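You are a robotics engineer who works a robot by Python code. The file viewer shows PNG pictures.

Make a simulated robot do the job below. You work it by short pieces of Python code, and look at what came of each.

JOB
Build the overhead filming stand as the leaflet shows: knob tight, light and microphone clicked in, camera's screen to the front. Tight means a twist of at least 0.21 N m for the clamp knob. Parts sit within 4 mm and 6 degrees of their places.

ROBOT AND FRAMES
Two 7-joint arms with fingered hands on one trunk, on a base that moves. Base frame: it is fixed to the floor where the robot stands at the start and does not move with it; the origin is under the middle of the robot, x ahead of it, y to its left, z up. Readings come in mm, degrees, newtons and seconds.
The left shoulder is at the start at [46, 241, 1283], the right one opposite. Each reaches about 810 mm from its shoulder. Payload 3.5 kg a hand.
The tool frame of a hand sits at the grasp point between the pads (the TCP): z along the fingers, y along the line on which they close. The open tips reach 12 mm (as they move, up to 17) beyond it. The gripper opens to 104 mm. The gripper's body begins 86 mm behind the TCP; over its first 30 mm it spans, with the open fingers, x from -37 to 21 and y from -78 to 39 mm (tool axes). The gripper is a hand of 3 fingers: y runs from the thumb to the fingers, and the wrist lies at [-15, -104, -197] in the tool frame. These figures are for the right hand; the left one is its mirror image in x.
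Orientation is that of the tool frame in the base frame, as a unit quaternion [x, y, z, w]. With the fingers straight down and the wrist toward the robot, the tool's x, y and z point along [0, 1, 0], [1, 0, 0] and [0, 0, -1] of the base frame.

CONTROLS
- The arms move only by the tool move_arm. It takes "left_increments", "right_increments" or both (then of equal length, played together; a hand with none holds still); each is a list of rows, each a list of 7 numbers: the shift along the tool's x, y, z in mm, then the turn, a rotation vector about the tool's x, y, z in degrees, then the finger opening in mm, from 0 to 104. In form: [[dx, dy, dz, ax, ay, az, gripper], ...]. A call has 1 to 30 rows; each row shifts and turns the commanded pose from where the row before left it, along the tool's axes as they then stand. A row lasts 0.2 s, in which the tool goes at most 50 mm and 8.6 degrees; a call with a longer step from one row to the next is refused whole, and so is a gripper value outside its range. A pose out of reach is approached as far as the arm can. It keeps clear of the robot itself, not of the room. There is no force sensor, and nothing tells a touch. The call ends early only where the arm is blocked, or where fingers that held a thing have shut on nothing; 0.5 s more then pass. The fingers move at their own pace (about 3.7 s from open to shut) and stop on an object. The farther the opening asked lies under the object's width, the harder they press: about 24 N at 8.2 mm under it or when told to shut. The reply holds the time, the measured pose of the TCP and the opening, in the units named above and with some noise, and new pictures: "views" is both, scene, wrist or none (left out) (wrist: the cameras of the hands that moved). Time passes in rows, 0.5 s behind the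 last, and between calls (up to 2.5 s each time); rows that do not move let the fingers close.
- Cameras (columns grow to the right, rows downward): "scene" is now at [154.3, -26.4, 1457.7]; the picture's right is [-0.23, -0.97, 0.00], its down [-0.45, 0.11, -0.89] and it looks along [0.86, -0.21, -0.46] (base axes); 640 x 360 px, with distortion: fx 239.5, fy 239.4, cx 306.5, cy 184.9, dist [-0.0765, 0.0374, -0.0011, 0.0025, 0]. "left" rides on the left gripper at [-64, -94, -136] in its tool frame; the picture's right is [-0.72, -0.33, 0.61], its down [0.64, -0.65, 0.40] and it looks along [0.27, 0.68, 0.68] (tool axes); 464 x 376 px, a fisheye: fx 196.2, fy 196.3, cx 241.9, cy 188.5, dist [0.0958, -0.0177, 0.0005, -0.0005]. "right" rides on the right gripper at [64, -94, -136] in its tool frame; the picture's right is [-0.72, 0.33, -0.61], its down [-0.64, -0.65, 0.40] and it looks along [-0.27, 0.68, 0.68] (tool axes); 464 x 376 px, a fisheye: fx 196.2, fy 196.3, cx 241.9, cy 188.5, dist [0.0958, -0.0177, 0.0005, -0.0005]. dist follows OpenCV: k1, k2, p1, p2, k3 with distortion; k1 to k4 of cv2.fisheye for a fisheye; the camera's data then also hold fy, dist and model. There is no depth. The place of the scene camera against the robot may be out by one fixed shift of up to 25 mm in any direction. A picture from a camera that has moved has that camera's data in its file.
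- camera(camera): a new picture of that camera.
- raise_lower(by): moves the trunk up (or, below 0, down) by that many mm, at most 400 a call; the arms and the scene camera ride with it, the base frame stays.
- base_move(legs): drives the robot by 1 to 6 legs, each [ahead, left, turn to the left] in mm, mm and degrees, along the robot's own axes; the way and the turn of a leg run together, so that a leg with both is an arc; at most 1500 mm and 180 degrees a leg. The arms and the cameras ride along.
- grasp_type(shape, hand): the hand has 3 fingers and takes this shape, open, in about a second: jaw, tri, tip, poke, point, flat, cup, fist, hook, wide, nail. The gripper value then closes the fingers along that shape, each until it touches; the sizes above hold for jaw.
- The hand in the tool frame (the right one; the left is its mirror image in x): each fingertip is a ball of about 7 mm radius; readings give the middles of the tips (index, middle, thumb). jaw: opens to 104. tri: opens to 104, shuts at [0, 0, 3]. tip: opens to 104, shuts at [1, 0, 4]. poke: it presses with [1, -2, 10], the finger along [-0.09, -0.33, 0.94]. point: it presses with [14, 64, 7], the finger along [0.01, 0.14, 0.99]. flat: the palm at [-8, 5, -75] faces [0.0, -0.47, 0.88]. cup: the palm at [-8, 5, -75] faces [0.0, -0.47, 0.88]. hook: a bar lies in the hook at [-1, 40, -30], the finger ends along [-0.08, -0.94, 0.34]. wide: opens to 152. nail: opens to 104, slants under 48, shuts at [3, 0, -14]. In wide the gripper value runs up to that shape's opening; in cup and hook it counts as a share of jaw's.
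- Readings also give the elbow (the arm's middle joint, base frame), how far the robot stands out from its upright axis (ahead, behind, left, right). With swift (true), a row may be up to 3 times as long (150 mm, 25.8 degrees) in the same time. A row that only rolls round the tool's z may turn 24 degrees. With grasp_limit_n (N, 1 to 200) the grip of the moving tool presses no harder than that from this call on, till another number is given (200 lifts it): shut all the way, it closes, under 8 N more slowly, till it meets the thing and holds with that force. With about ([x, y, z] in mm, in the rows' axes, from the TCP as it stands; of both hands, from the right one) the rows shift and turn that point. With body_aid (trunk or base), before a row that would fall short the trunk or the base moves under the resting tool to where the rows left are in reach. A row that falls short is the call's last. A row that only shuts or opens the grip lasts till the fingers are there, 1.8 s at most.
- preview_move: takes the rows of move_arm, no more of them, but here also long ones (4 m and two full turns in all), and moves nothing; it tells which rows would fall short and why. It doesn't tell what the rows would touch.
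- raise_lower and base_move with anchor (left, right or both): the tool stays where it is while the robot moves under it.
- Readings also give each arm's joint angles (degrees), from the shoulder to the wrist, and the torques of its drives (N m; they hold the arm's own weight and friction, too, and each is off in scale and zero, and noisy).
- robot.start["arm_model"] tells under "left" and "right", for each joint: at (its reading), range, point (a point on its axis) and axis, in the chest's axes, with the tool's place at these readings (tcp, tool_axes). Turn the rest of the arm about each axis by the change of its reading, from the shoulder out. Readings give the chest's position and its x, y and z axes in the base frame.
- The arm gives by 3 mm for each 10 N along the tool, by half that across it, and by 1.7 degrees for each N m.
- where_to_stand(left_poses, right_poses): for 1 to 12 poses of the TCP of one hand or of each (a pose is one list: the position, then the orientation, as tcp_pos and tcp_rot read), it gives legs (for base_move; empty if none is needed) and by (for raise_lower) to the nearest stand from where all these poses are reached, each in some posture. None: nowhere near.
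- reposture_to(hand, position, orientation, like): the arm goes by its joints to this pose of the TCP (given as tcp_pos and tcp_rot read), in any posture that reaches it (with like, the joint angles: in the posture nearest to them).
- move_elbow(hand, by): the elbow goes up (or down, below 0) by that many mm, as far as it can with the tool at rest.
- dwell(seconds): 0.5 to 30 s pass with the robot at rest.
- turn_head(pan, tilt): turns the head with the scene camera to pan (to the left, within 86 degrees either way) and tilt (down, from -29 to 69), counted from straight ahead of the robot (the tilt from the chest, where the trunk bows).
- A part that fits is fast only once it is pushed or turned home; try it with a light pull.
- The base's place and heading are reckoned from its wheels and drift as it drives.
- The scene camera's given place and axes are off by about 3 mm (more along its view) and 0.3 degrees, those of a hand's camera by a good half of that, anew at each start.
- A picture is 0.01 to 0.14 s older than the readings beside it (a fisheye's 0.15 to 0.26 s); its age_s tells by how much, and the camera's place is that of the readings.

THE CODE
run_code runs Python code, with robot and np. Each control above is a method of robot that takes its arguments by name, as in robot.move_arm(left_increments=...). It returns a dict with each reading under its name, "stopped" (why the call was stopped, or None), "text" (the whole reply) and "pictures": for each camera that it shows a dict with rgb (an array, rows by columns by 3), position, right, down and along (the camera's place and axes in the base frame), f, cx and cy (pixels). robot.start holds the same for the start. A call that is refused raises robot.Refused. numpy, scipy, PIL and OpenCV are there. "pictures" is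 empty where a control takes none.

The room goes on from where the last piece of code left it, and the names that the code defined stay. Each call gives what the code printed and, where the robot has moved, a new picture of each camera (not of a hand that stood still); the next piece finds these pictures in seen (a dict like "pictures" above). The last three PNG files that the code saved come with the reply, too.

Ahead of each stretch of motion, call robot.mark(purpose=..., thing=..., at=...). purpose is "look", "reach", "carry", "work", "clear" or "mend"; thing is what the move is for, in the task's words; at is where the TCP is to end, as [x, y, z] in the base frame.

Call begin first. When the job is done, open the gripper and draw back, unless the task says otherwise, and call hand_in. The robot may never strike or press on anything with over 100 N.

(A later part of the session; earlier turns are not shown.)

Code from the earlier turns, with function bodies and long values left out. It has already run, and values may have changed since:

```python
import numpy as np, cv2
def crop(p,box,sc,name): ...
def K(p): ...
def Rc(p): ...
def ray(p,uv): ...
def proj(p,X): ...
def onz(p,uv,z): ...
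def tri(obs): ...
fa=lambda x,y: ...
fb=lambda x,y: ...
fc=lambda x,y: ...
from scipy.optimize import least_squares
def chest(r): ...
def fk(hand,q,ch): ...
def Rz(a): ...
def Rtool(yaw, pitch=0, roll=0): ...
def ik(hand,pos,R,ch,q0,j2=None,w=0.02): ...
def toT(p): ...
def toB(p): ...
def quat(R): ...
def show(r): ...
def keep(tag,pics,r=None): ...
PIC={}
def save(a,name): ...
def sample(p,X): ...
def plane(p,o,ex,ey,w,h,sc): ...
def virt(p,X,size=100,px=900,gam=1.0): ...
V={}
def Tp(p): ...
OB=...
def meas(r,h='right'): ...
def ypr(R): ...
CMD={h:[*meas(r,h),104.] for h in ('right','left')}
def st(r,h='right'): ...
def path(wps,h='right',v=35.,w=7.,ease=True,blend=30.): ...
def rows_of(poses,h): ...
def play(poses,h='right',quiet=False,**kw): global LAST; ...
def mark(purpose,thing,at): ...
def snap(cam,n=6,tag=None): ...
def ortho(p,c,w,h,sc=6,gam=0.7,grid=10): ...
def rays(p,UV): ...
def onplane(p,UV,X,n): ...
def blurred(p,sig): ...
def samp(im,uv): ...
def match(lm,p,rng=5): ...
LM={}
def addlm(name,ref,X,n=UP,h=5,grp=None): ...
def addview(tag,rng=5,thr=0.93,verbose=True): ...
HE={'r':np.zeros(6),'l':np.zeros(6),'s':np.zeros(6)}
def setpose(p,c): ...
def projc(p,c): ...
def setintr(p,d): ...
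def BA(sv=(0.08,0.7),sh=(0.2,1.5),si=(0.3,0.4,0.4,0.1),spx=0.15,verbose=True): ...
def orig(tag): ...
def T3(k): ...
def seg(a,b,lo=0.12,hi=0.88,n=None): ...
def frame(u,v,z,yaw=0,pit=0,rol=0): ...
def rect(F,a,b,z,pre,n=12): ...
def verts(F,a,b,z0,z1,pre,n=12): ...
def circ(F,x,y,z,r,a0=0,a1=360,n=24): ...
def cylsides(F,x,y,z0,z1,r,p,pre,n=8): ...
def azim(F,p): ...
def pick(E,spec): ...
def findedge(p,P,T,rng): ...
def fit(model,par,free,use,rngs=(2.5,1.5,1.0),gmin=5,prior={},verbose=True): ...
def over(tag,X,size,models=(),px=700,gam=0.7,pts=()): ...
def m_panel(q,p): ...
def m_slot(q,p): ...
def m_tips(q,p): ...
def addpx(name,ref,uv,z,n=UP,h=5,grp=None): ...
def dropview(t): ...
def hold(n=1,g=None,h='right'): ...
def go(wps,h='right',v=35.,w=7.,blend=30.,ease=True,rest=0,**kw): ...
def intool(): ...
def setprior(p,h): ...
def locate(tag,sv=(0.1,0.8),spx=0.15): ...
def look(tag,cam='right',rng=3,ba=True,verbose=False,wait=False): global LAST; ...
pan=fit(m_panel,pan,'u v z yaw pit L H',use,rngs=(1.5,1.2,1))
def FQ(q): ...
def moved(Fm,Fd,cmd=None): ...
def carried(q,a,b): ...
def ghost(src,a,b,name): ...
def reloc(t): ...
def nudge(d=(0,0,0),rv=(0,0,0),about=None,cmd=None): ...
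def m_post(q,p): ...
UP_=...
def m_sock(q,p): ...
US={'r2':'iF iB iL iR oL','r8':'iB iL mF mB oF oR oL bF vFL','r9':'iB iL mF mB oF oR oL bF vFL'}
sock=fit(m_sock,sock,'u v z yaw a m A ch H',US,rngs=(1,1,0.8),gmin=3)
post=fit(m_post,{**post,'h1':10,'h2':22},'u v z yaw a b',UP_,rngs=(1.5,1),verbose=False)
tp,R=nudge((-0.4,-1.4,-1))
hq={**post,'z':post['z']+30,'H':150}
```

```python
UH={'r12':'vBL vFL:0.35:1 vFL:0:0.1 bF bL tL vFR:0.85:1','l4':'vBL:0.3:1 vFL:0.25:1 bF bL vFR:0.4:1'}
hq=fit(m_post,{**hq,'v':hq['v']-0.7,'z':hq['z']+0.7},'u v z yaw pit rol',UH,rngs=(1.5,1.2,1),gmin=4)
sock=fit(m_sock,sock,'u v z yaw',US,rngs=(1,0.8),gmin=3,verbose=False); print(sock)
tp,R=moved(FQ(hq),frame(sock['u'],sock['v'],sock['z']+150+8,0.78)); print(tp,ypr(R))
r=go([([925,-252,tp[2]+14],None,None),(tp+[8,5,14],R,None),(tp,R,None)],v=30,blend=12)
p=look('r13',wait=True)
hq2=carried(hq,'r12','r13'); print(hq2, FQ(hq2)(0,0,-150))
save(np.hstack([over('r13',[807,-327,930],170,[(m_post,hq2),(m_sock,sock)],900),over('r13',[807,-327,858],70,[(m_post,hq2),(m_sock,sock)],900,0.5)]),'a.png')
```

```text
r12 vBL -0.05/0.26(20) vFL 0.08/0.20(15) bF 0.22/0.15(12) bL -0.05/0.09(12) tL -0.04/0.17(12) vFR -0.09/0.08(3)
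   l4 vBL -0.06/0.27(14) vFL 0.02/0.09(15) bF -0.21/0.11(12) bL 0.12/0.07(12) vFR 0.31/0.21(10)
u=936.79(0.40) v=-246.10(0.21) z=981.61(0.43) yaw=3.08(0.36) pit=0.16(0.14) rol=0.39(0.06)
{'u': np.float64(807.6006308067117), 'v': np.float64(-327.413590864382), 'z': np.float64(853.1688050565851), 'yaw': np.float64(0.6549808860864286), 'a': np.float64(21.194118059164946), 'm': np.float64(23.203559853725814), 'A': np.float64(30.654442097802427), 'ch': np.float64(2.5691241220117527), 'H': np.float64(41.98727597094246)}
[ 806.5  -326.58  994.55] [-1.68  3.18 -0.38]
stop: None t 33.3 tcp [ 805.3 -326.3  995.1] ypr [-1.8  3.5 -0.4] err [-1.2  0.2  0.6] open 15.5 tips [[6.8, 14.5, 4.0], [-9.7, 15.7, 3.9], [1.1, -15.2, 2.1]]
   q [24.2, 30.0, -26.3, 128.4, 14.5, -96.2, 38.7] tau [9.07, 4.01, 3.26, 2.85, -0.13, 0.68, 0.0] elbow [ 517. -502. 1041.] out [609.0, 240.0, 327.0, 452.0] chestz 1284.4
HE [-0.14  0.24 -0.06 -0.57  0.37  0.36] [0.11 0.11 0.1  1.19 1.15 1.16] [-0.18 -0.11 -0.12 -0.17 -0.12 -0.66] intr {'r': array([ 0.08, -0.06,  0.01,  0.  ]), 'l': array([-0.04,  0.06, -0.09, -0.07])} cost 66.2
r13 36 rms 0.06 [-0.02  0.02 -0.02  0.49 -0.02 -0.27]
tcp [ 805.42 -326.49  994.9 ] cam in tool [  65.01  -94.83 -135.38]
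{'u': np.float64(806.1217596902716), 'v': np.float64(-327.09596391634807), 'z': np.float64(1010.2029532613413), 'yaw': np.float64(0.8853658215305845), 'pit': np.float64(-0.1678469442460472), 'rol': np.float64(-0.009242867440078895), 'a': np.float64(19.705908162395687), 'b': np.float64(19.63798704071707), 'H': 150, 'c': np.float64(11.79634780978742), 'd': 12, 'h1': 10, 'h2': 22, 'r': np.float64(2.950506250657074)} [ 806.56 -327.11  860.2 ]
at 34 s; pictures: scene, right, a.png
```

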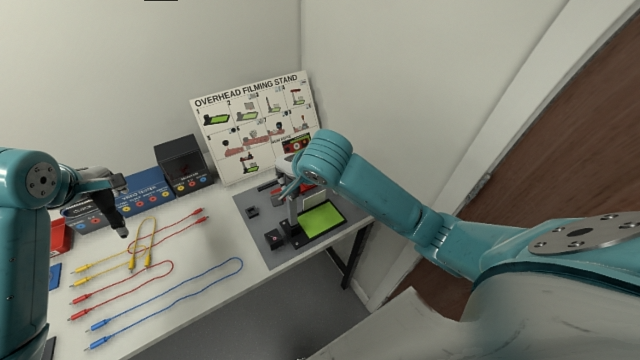

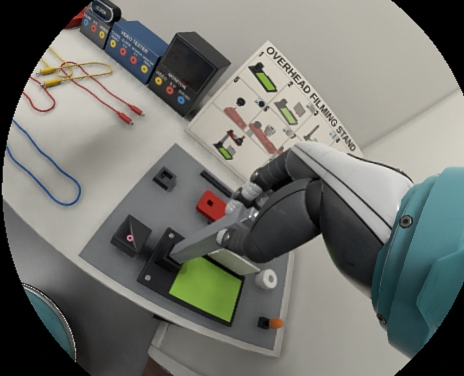

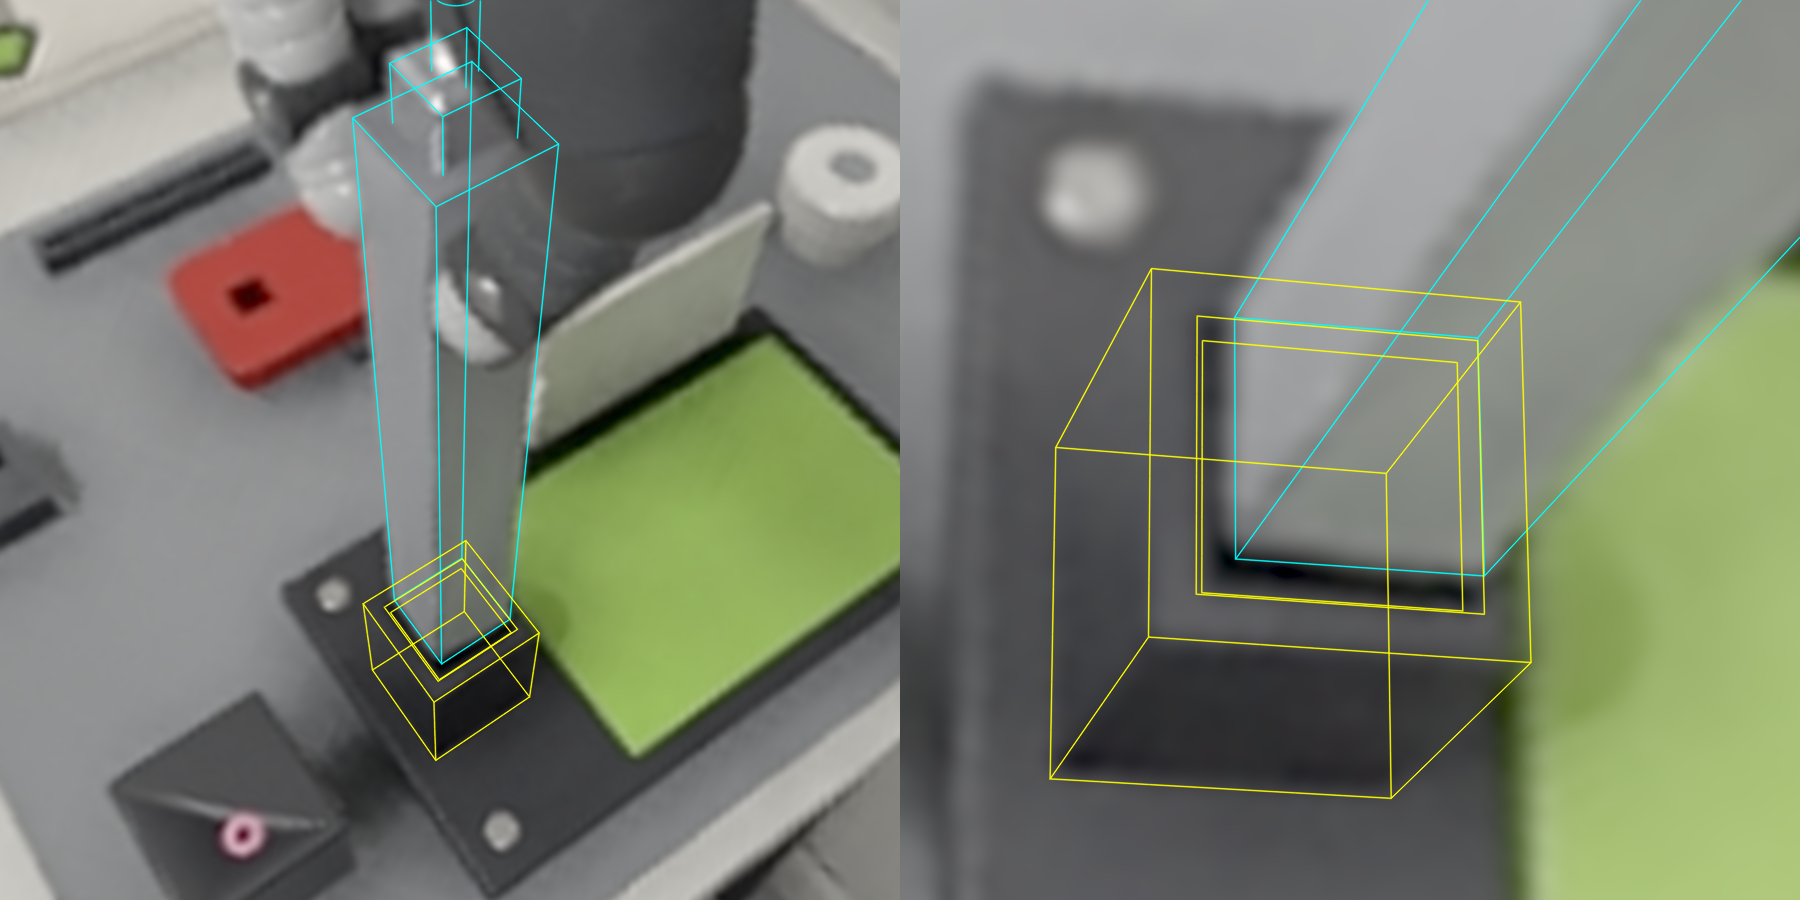

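```python
tp,R=nudge((0.8,-0.4,-4))
r=go([(tp,R,None),(tp+[0,0,-10],R,None)],v=4,blend=1)
if meas(r)[0][2]-CMD['right'][0][2]<2.0:
    r=go([(tp+[0,0,-43],R,None)],v=8)
p=look('r14',wait=True)
hq3=carried(hq,'r12','r14'); print(hq3, FQ(hq3)(0,0,-150))
save(np.hstack([over('r14',[807,-327,900],170,[(m_post,hq3),(m_sock,sock)],900)]),'a.png')
```

```text
stop: None t 35.1 tcp [ 807.3 -326.   984.5] ypr [-1.7  3.6 -0.2] err [0.  0.9 4. ] open 15.6 tips [[6.8, 14.5, 4.0], [-9.7, 15.7, 3.9], [0.2, -14.9, 2.0]]
   q [23.2, 30.0, -26.7, 127.1, 13.7, -93.9, 38.7] tau [6.35, 4.23, 2.22, 1.7, 0.15, -0.13, -0.01] elbow [ 510. -500. 1038.] out [609.0, 240.0, 328.0, 452.0] chestz 1284.5
HE [-0.13  0.26 -0.05 -0.6   0.43  0.29] [0.11 0.11 0.1  1.19 1.15 1.16] [-0.16 -0.12 -0.11 -0.11 -0.11 -0.65] intr {'r': array([ 0.07, -0.08,  0.01,  0.01]), 'l': array([-0.05,  0.07, -0.07, -0.07])} cost 71.7
r14 36 rms 0.05 [ 0.02  0.01 -0.03  0.52  0.09 -0.47]
tcp [ 807.31 -326.14  984.6 ] cam in tool [  65.46  -94.71 -135.86]
{'u': np.float64(808.258014366601), 'v': np.float64(-326.2877259105376), 'z': np.float64(1000.5383256627379), 'yaw': np.float64(0.9653877816331183), 'pit': np.float64(-0.30416761133568265), 'rol': np.float64(0.06790641148264799), 'a': np.float64(19.705908162395687), 'b': np.float64(19.63798704071707), 'H': 150, 'c': np.float64(11.79634780978742), 'd': 12, 'h1': 10, 'h2': 22, 'r': np.float64(2.950506250657074)} [ 809.05 -326.1   850.54]
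at 36 s; pictures: scene, right, a.png
```

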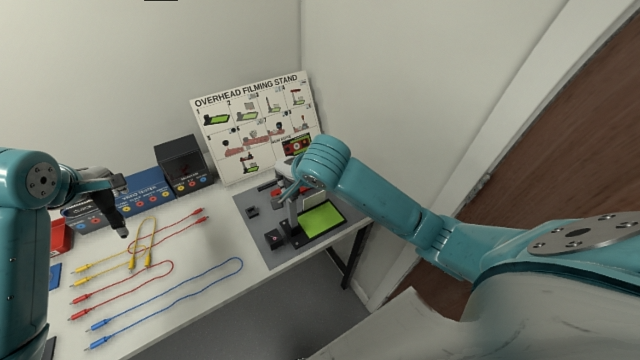

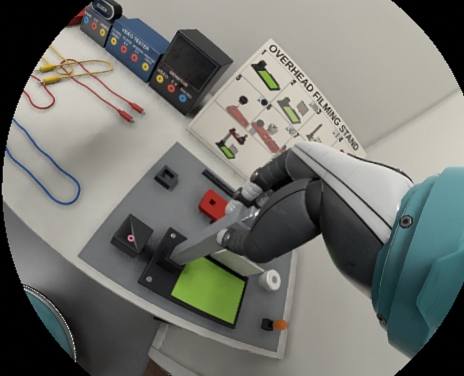

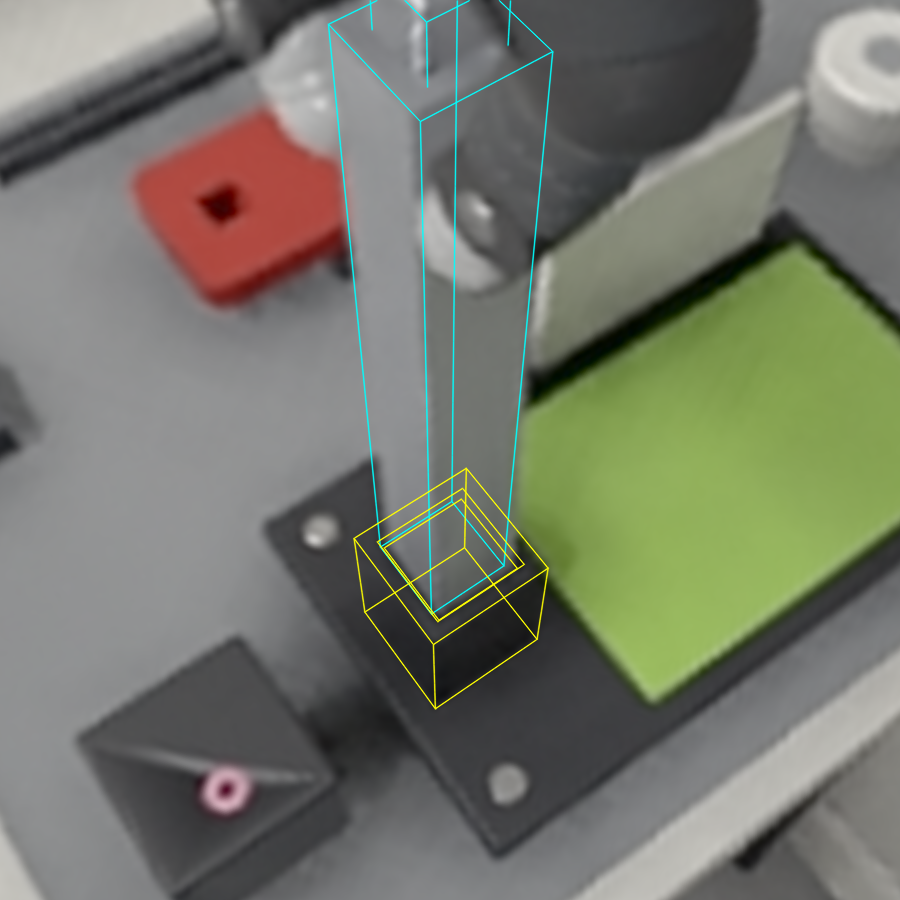

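```python
f13=fit(m_post,hq2,'u v yaw pit rol a',{'r13':'vBL vFL:0.4:1 vFL:0:0.1 bF bL tL vFR:0.75:1'},rngs=(1.5,1.2,1),gmin=4); print(FQ(f13)(0,0,-150))
f14=fit(m_post,{**hq3,'a':f13['a']},'u v yaw pit rol',{'r14':'vBL vFL:0.4:1 vFL:0:0.1 tL vFR:0.75:1'},rngs=(1.5,1.2,1),gmin=4); print(FQ(f14)(0,0,-150))
s14=fit(m_sock,sock,'u v',{'r14':'oF bF oL vFL','r13':'oF bF oL vFL mF'},rngs=(1,0.8),gmin=3)
save(np.vstack([np.hstack([over(t,[807,-327,855],50,m,600,0.6) for m in ([],[(m_post,f),(m_sock,sock)])]) for t,f in (('r13',f13),('r14',f14))]),'a.png')
```

```text
r13 vBL 0.09/0.24(20) vFL 0.04/0.35(14) bF -0.03/0.13(12) bL -0.02/0.04(12) tL -0.00/0.10(12) vFR -0.15/0.10(5)
u=805.60(0.45) v=-326.68(0.09) yaw=-1.93(0.56) pit=-0.84(0.24) rol=-0.00(0.05) a=20.57(0.48)
[ 807.8  -326.76  860.22]
   r14 vBL 0.10/0.29(17) vFL 0.03/0.21(14) tL -0.01/0.10(12) vFR 0.03/0.16(5)
u=808.91(0.42) v=-326.18(0.09) yaw=-0.69(0.48) pit=0.10(0.50) rol=-0.70(0.31)
[ 808.64 -328.02  850.55]
   r14 oF -0.10/0.06(12) bF -0.03/0.05(12) oL -0.09/0.23(7) vFL -0.12/0.26(9)
   r13 oF -0.11/0.13(12) bF 0.03/0.04(12) oL -0.09/0.09(8) vFL -0.06/0.33(12) mF 0.10/0.10(12)
u=807.87(0.07) v=-327.49(0.18)
at 36 s; pictures: a.png
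```

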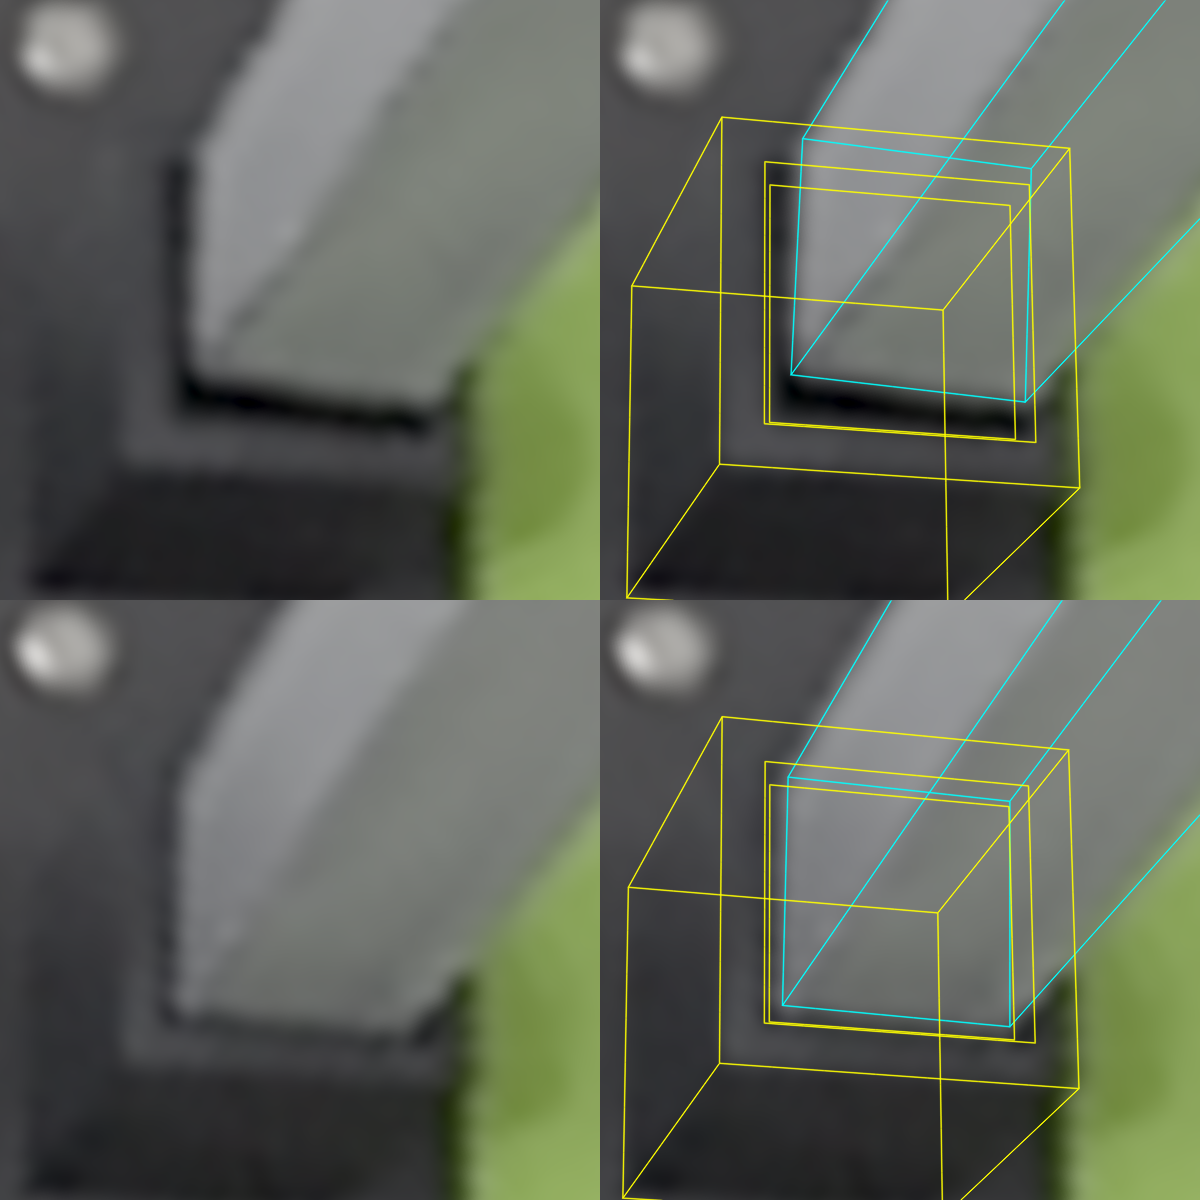

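```python
tp,R=nudge((-0.7,-0.8,2.2),(0,0.2,2.3),[808,-326.5,900])
r=play([(tp,R,8),(tp,R,8),(tp+[0,0,-2],R,8),(tp+[0,0,-4],R,8)])
if meas(r)[0][2]-CMD['right'][0][2]<2.5:
    r=go([(tp+[0,0,-41],R,None)],v=8)
p=look('r15',wait=True,ba=False)
hq3=carried(hq,'r12','r15'); print(hq3, FQ(hq3)(0,0,-150))
save(np.hstack([over('r15',[807,-327,900],170,[(m_post,hq3),(m_sock,sock)],900)]),'a.png')
```

```text
stop: None t 36.9 tcp [ 806.9 -327.   979.8] ypr [ 0.4  3.1 -0.4] err [0.  0.8 1. ] open 15.6 tips [[6.8, 14.5, 4.0], [-9.7, 15.7, 3.9], [0.2, -14.9, 2.0]]
   q [22.6, 30.9, -26.3, 126.6, 15.5, -92.1, 37.0] tau [8.64, 3.84, 3.27, 3.09, -0.24, 0.75, 0.08] elbow [ 510. -508. 1041.] out [609.0, 240.0, 327.0, 457.0] chestz 1284.4
stop: None t 38.4 tcp [ 805.9 -328.2  945.8] ypr [ 0.4  3.3 -0.3] err [-1.  -0.4  4. ] open 15.6 tips [[6.8, 14.5, 4.0], [-9.7, 15.7, 3.9], [0.2, -14.9, 2.0]]
   q [18.5, 31.1, -27.4, 123.3, 12.4, -85.2, 37.2] tau [6.02, 3.85, 2.25, 1.65, -0.11, 0.18, 0.0] elbow [ 489. -506. 1029.] out [609.0, 240.0, 328.0, 457.0] chestz 1284.7
r15 36 rms 0.06 [ 0.02  0.02 -0.01  0.   -0.41  0.92]
tcp [ 805.77 -328.39  945.8 ] cam in tool [  65.72  -93.8  -135.35]
{'u': np.float64(807.8236550178196), 'v': np.float64(-328.1926115979597), 'z': np.float64(961.3544519162167), 'yaw': np.float64(3.0738347865876396), 'pit': np.float64(-0.10511588715226014), 'rol': np.float64(-0.006356426648315214), 'a': np.float64(19.705908162395687), 'b': np.float64(19.63798704071707), 'H': 150, 'c': np.float64(11.79634780978742), 'd': 12, 'h1': 10, 'h2': 22, 'r': np.float64(2.950506250657074)} [ 808.1  -328.19  811.35]
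at 39 s; pictures: scene, right, a.png
```

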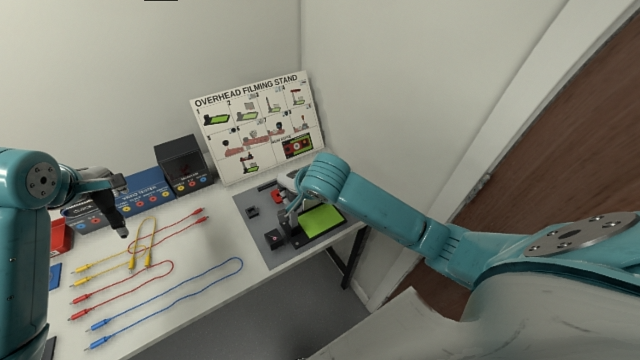

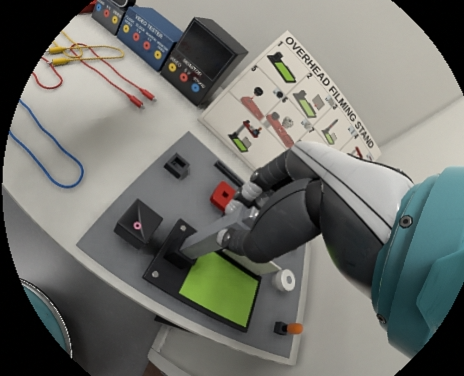

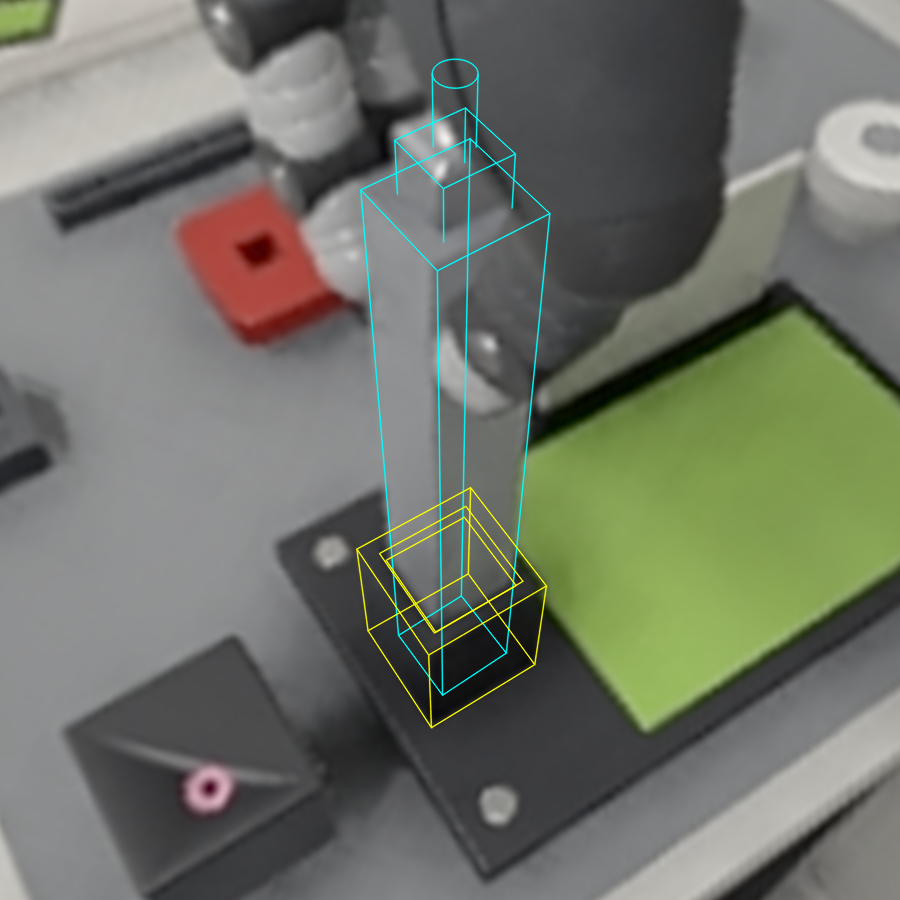

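```python
save(np.vstack([ortho(PIC[k],[948,-405,823],200,80,7) for k in ('r5','r7')]),'a.png')
save(np.vstack([over(k,[948,-405,820],190,[],1200)[300:900] for k in ('r9','r11')]),'b.png')
```

```text
at 39 s; pictures: a.png, b.png
```

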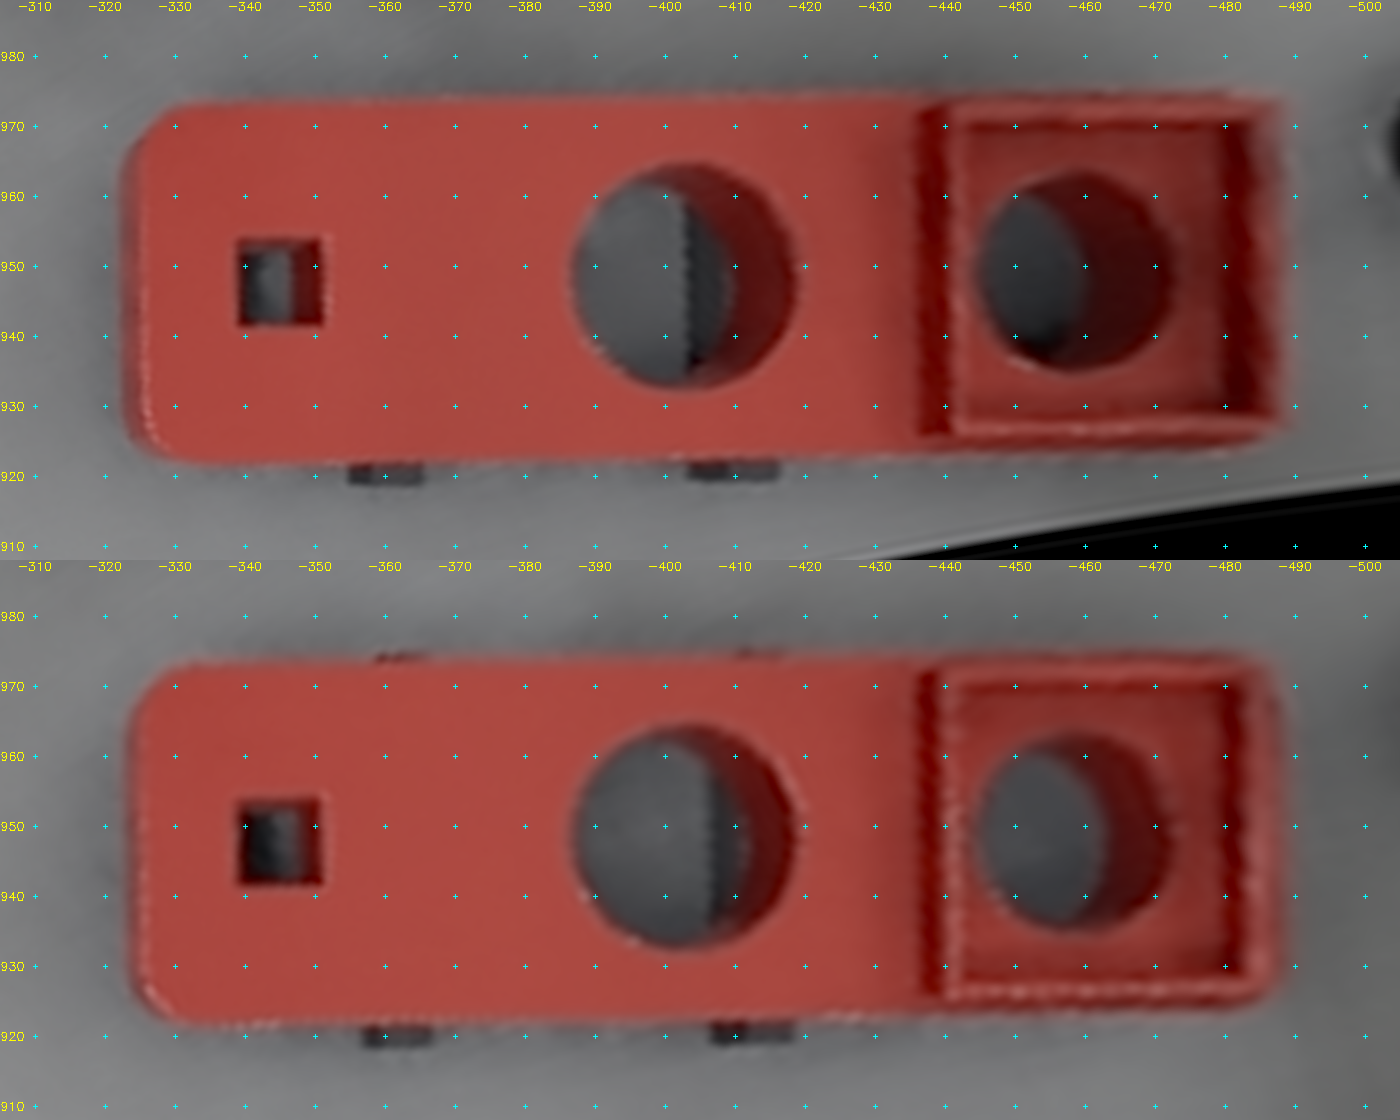

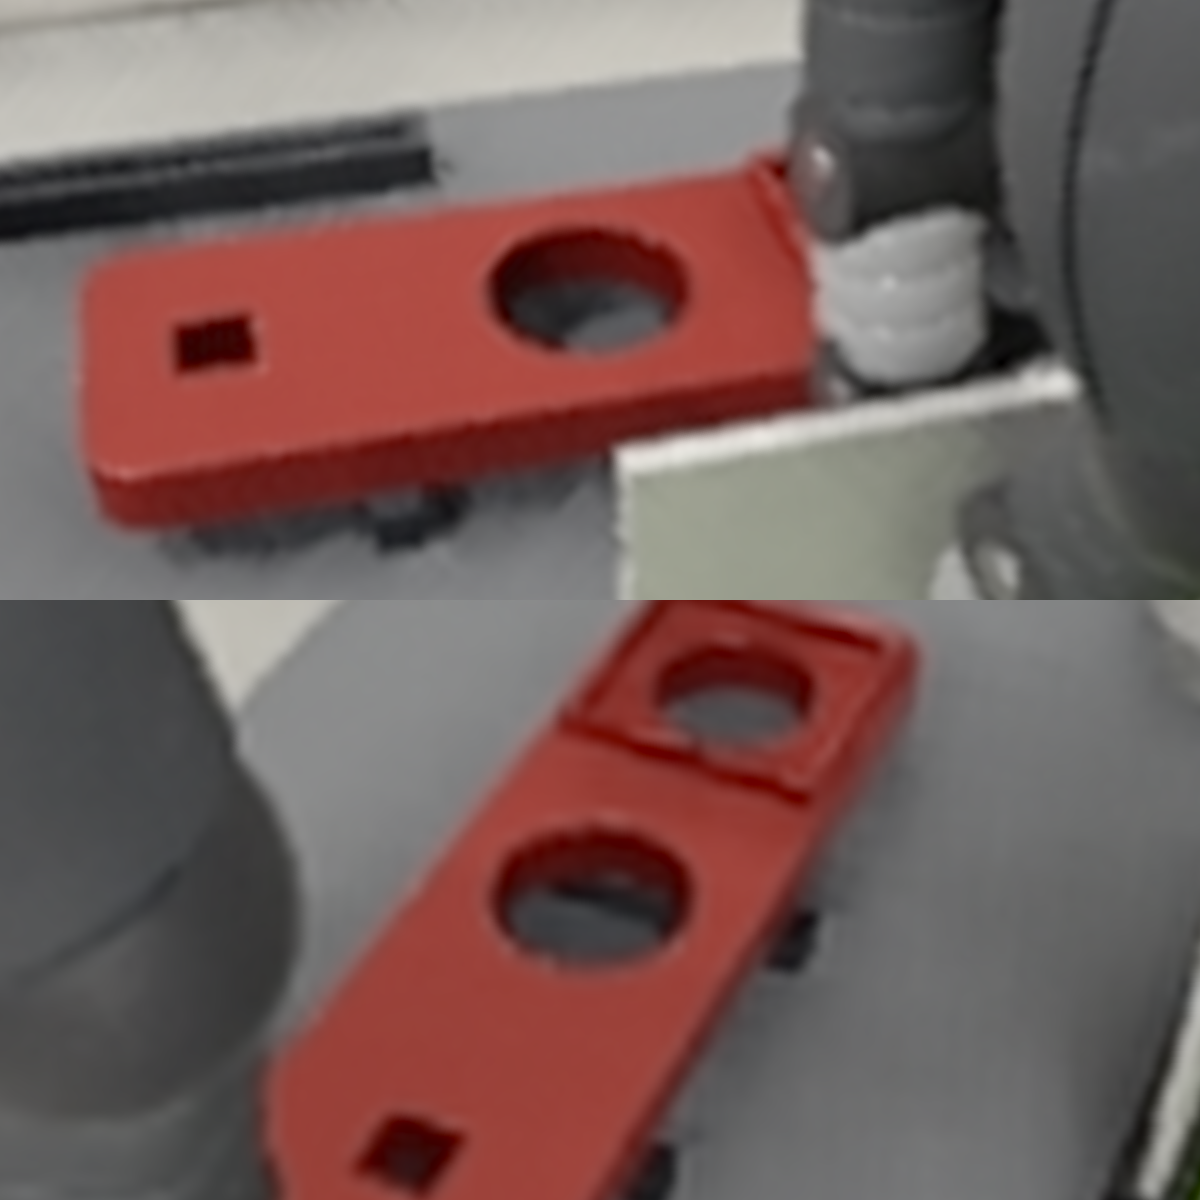

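```python
def m_arm(q,p):
    F=FQ(q); W=q['W']/2; e=q['e']; L=q['L']; T=q['T']; F2=frame(*F(0,-q['y2'],0),q['yaw'],q.get('pit',0),q.get('rol',0))
    return {**rect(F,q['s'],q['s'],0,'s',8),**rect(F,q['s'],q['s'],-T,'z',8),'F':seg(F(-W,e-8,0),F(-W,e-L+8,0),n=30,lo=.02,hi=.98),'B':seg(F(W,e-8,0),F(W,e-L+8,0),n=30,lo=.02,hi=.98),'L':seg(F(-W+8,e,0),F(W-8,e,0)),'R':seg(F(-W+8,e-L,0),F(W-8,e-L,0)),
     'Fb':seg(F(-W,e-8,-T),F(-W,e-L+8,-T),n=30,lo=.02,hi=.98),'Lb':seg(F(-W+8,e,-T),F(W-8,e,-T)),'c1':circ(F,0,-q['y1'],0,q['r1'],n=36),'c2':circ(F,0,-q['y2'],0,q['r2'],n=36),**rect(F2,q['P'],q['P'],q['ph'],'p'),**rect(F2,q['P']+5,q['P']+5,q['ph'],'q'),**rect(F2,q['P']+5,q['P']+5,0,'r')}
arm=dict(u=947.7,v=-345,z=823,yaw=0.7,pit=0,rol=0,s=12.5,W=52,e=20,L=160,T=12,y1=57.5,r1=16.2,y2=113.8,r2=14.2,P=41.5,ph=4)
arm=fit(m_arm,arm,'u v z yaw s W e T y1 r1 y2 r2 P ph',{'r5':'sF sB sL sR F B:0:0.6 Lb c1 c2 pR rL qL','r7':'sF sB sL sR F B:0:0.6 c1 c2 pR rL qL','r9':'sF sB sL sR F:0:0.6 B:0:0.6 L Fb:0:0.3 c1','r8':'sF sB sL sR F:0:0.4 B:0:0.6 L Fb:0:0.3 c1','r11':'sF sB sL sR c1 c2'},rngs=(1.5,1,1))
mark('clear','post',[807,-328,1005])
tp,R=nudge((0,0,3.3))
r=play([(tp,R,8),(tp,R,40)],quiet=True)
g=FQ(arm)(0,-48.5,-3.5); print(g)
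mark('reach','red arm',g)
r=go([([808,-385,948],None,55),([g[0]-5,g[1],880],Rtool(0.7,2),76),([g[0],g[1],850],Rtool(0.7,2),76)],v=30,blend=15)
p=look('r16',wait=True)
save(over('r16',g+[0,0,10],170,[(m_arm,arm),(m_tips,0)],1000),'a.png')
```

```text
r5 sF -0.13/0.11(8) sB 0.24/0.14(8) sL -0.02/0.08(8) sR -0.09/0.13(8) F 0.08/0.20(30) B 0.10/0.17(18) Lb 0.11/0.09(12) c1 -0.09/0.18(36) c2 -0.04/0.21(36) pR 0.01/0.26(11) rL 0.07/0.11(12) qL -0.04/0.12(12)
   r7 sF -0.06/0.05(8) sB 0.14/0.05(8) sL -0.01/0.12(8) sR 0.18/0.13(8) F -0.01/0.29(30) B -0.15/0.16(18) c1 -0.03/0.13(36) c2 0.02/0.26(35) pR 0.06/0.09(12) rL 0.05/0.05(12) qL -0.01/0.13(12)
   r9 sF 0.21/0.11(8) sB -0.17/0.10(8) sL -0.18/0.09(8) sR 0.20/0.09(8) F -0.14/0.07(18) B -0.04/0.14(18) L -0.06/0.06(12) Fb -0.03/0.18(9) c1 0.07/0.17(36)
   r8 sF 0.18/0.04(8) sB -0.03/0.05(8) sL 0.04/0.05(8) sR -0.00/0.05(8) F -0.11/0.11(12) B -0.00/0.17(18) L -0.10/0.04(12) Fb 0.16/0.22(9) c1 0.07/0.23(36)
   r11 sF 0.20/0.00(8) sB 0.13/0.07(8) sL -0.01/0.06(8) sR -0.09/0.15(8) c1 0.06/0.11(36) c2 0.09/0.17(35)
u=947.76(0.04) v=-345.12(0.05) z=822.56(0.06) yaw=0.73(0.03) s=12.32(0.07) W=51.95(0.07) e=19.66(0.08) T=11.34(0.17) y1=58.02(0.07) r1=16.16(0.04) y2=113.81(0.10) r2=14.25(0.05) P=40.04(0.14) ph=4.62(0.10)
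[ 948.38 -393.61  819.06]
stop: None t 42.6 tcp [ 947.9 -390.7  852.2] ypr [0.7 2.  0.2] err [-0.5  2.9  2.2] open 73.4 tips [[6.9, 45.1, 4.5], [-11.1, 45.1, 4.3], [0.1, -45.2, 2.7]]
   q [34.7, 24.1, -27.4, 73.7, 21.2, -55.8, 19.3] tau [11.81, 4.65, 2.78, 3.54, 0.1, 0.48, 0.11] elbow [ 563. -475. 1053.] out [665.0, 240.0, 327.0, 423.0] chestz 1285.4
HE [-0.14  0.26 -0.05 -0.64  0.39  0.31] [0.1  0.11 0.09 1.18 1.15 1.16] [-0.17 -0.11 -0.11 -0.07 -0.15 -0.7 ] intr {'r': array([ 0.05, -0.12, -0.02,  0.01]), 'l': array([-0.04,  0.06, -0.08, -0.07])} cost 75.7
r16 28 rms 0.05 [ 0.03  0.05  0.01 -0.2  -0.1   0.26]
tcp [ 947.68 -390.88  852.2 ] cam in tool [  64.47  -94.89 -134.18]
at 43 s; pictures: scene, right, a.png
```

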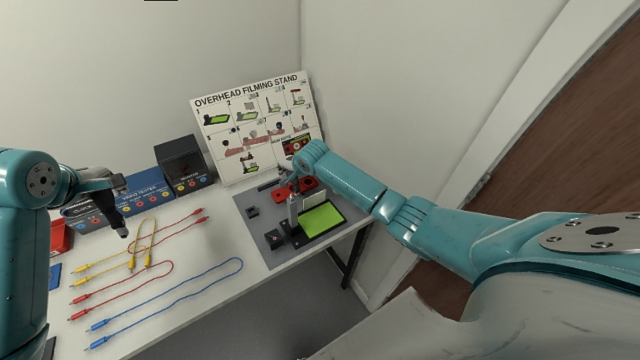

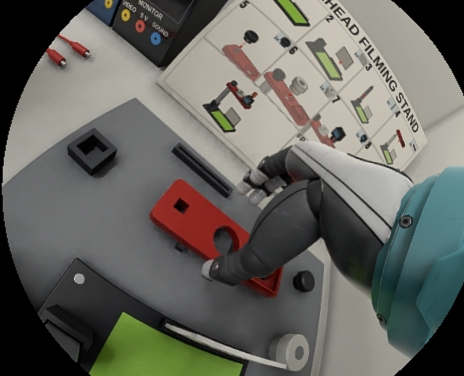

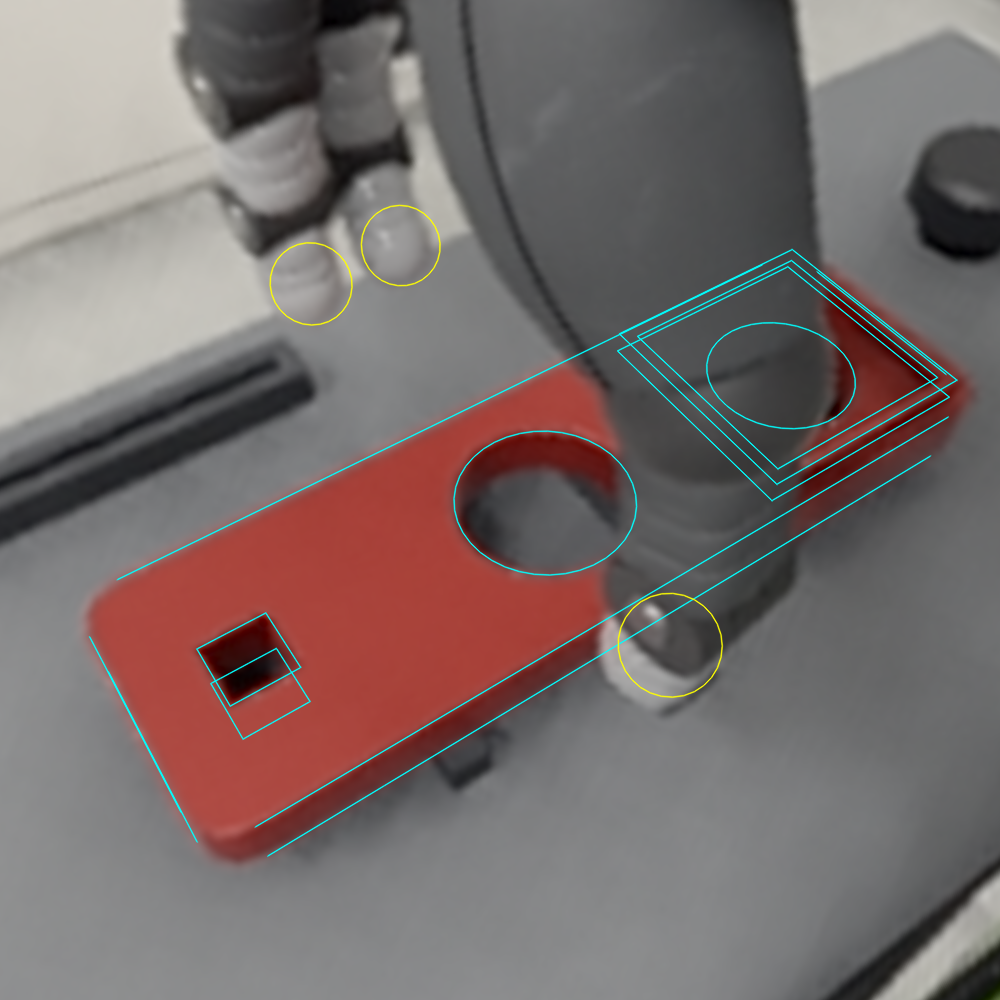

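```python
a=snap('scene',8,'s2')
def locate_scene(tag):
    p=PIC[tag]; p['pos0']=p.get('pos0',p['position'].copy()); p['R0']=p.get('R0',Rc(p)); setpose(p,HE['s'])
# scene camera correction from picks in s1
ks=['scr1','scr2','gBL','gBR','gFL','gFR','matBL','light']
X=np.array([LM[k]['X'] for k in ks]+[FQ(arm)(0,0,0),FQ(arm)(0,-58,0),FQ(post)(0,0,23),FQ(pan)(1.5,40,0),FQ(pan)(1.5,-40,0),FQ(sock)(0,0,-1)])
uv=np.array([proj({**PIC['s1']},V['s1']['position']+100*ray(V['s1'],OB[k]['s1'])[1])[0] for k in ks+['sq','hole1','stud','panelTL','panelTR','sock']])
p=PIC['s1']; p['pos0']=p['position'].copy(); p['R0']=Rc(p)
def f(c): setpose(p,c); return np.r_[(proj(p,X)-uv).ravel()/0.3,c/np.repeat([0.4,15],3)]
sol=least_squares(f,np.zeros(6)); f(sol.x); HE['s']=sol.x; print(sol.x,np.abs(sol.fun[:-6]).mean()*0.3)
locate_scene('s2')
def m_house(q,p):
    c=PIC[q['t']]; R=Rc(c); F=lambda x,y,z:c['position']+R@np.array([x,y,z])
    return {**rect(F,q['a'],q['b'],q['z0'],'a'),**rect(F,q['a'],q['b'],q['z1'],'b'),**verts(F,q['a'],q['b'],q['z0'],q['z1'],'v')}
pst={**post,'u':807.7,'v':-327.5,'z':961.3,'yaw':0.7,'H':108}
hs=dict(a=24,b=24,z0=0,z1=-24)
save(np.hstack([over('s2',PIC['r16']['position'],160,[(m_house,{**hs,'t':'r16'}),(m_post,pst)],800),over('s1',PIC['r1']['position'],80,[(m_house,{**hs,'t':'r1'})],800)]),'a.png')
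save(PIC['l4']['rgb'],'b.png')
```

```text
[ -0.62  -0.12   0.08  12.79  -5.35 -10.44] 0.22896912594576993
at 43 s; pictures: a.png, b.png
```

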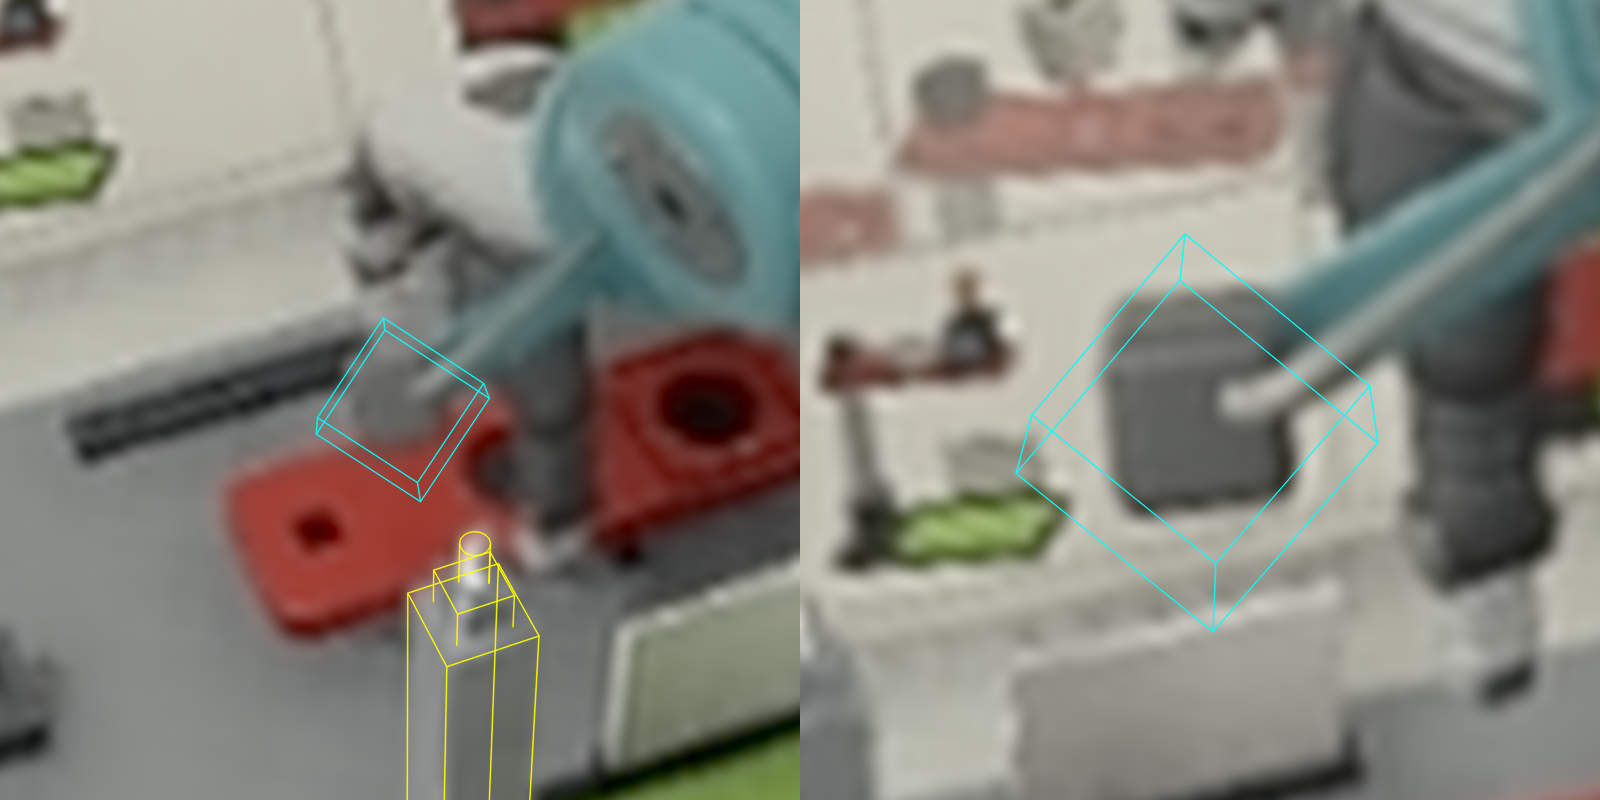

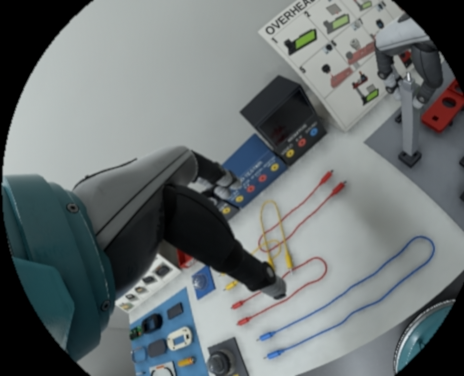

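```python
for k in ('ra3','ra4'): LM[k]['live']=False
tp=CMD['right'][0]+[1.2,-2.3,-30]; R=Rtool(0.7,0.7)
r=go([(tp+[0,0,15],R,70),(tp,R,68)],v=12,blend=3)
r=play([(tp,R,40),(tp,R,40)])
mark('carry','red arm',[808,-376,970])
r=go([(tp+[1,0,30],R,None)],v=12)
p=look('r17',wait=True); pl=look('l5','left',ba=False)
ha={**arm,'z':arm['z']+30,'u':arm['u']+1}
save(np.hstack([over('r17',[948,-400,855],190,[(m_arm,ha)],900),over('l5',[948,-400,855],200,[(m_arm,ha)],900)]),'a.png')
```

```text
stop: None t 44.2 tcp [ 948.4 -396.1  820.8] ypr [ 0.6  0.9 -0.3] err [-1.1 -0.2  0.8] open 67.3 tips [[6.0, 40.5, 4.3], [-10.3, 41.3, 4.0], [0.3, -41.3, 4.0]]
   q [35.3, 22.2, -28.2, 66.2, 21.2, -50.9, 17.4] tau [13.01, 3.28, 2.61, 3.28, 0.06, 0.59, 0.04] elbow [ 568. -464. 1054.] out [665.0, 240.0, 327.0, 412.0] chestz 1285.4
stop: None t 45.7 tcp [ 948.7 -396.3  821.1] ypr [ 0.6  0.9 -0.3] err [-0.9 -0.4  1.1] open 43.6 tips [[5.8, 30.8, 4.2], [-11.6, 31.1, 3.8], [-1.4, -29.7, 3.5]]
   q [35.3, 22.2, -28.2, 66.2, 21.2, -50.9, 17.4] tau [12.68, 3.6, 2.61, 3.37, 0.12, 0.46, 0.08] elbow [ 568. -464. 1054.] out [660.0, 240.0, 327.0, 413.0] chestz 1285.4
stop: None t 46.9 tcp [ 949.7 -396.5  851.3] ypr [0.6 0.7 0.1] err [-0.9 -0.6  1.3] open 45.0 tips [[6.3, 30.6, 4.0], [-11.6, 31.1, 3.8], [-0.2, -31.0, 2.9]]
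   q [36.2, 23.7, -27.3, 71.4, 22.5, -56.7, 17.8] tau [13.68, 4.31, 2.97, 3.46, 0.13, 0.61, -0.01] elbow [ 570. -472. 1059.] out [662.0, 240.0, 327.0, 421.0] chestz 1285.4
HE [-0.15  0.26 -0.04 -0.57  0.34  0.28] [0.1  0.11 0.09 1.18 1.15 1.15] [-0.17 -0.1  -0.1  -0.07 -0.18 -0.74] intr {'r': array([ 0.04, -0.13, -0.04,  0.01]), 'l': array([-0.05,  0.05, -0.08, -0.06])} cost 80.2
r17 28 rms 0.04 [ 0.02  0.05  0.11  0.01 -0.84  0.13]
tcp [ 949.46 -396.89  850.9 ] cam in tool [  66.12  -93.68 -135.25]
l5 29 rms 0.13 [ 0.01 -0.02 -0.01  0.48 -0.16 -0.14]
tcp [ 888.87    8.69 1049.3 ] cam in tool [ -65.77  -95.18 -137.88]
at 47 s; pictures: scene, right, a.png
```

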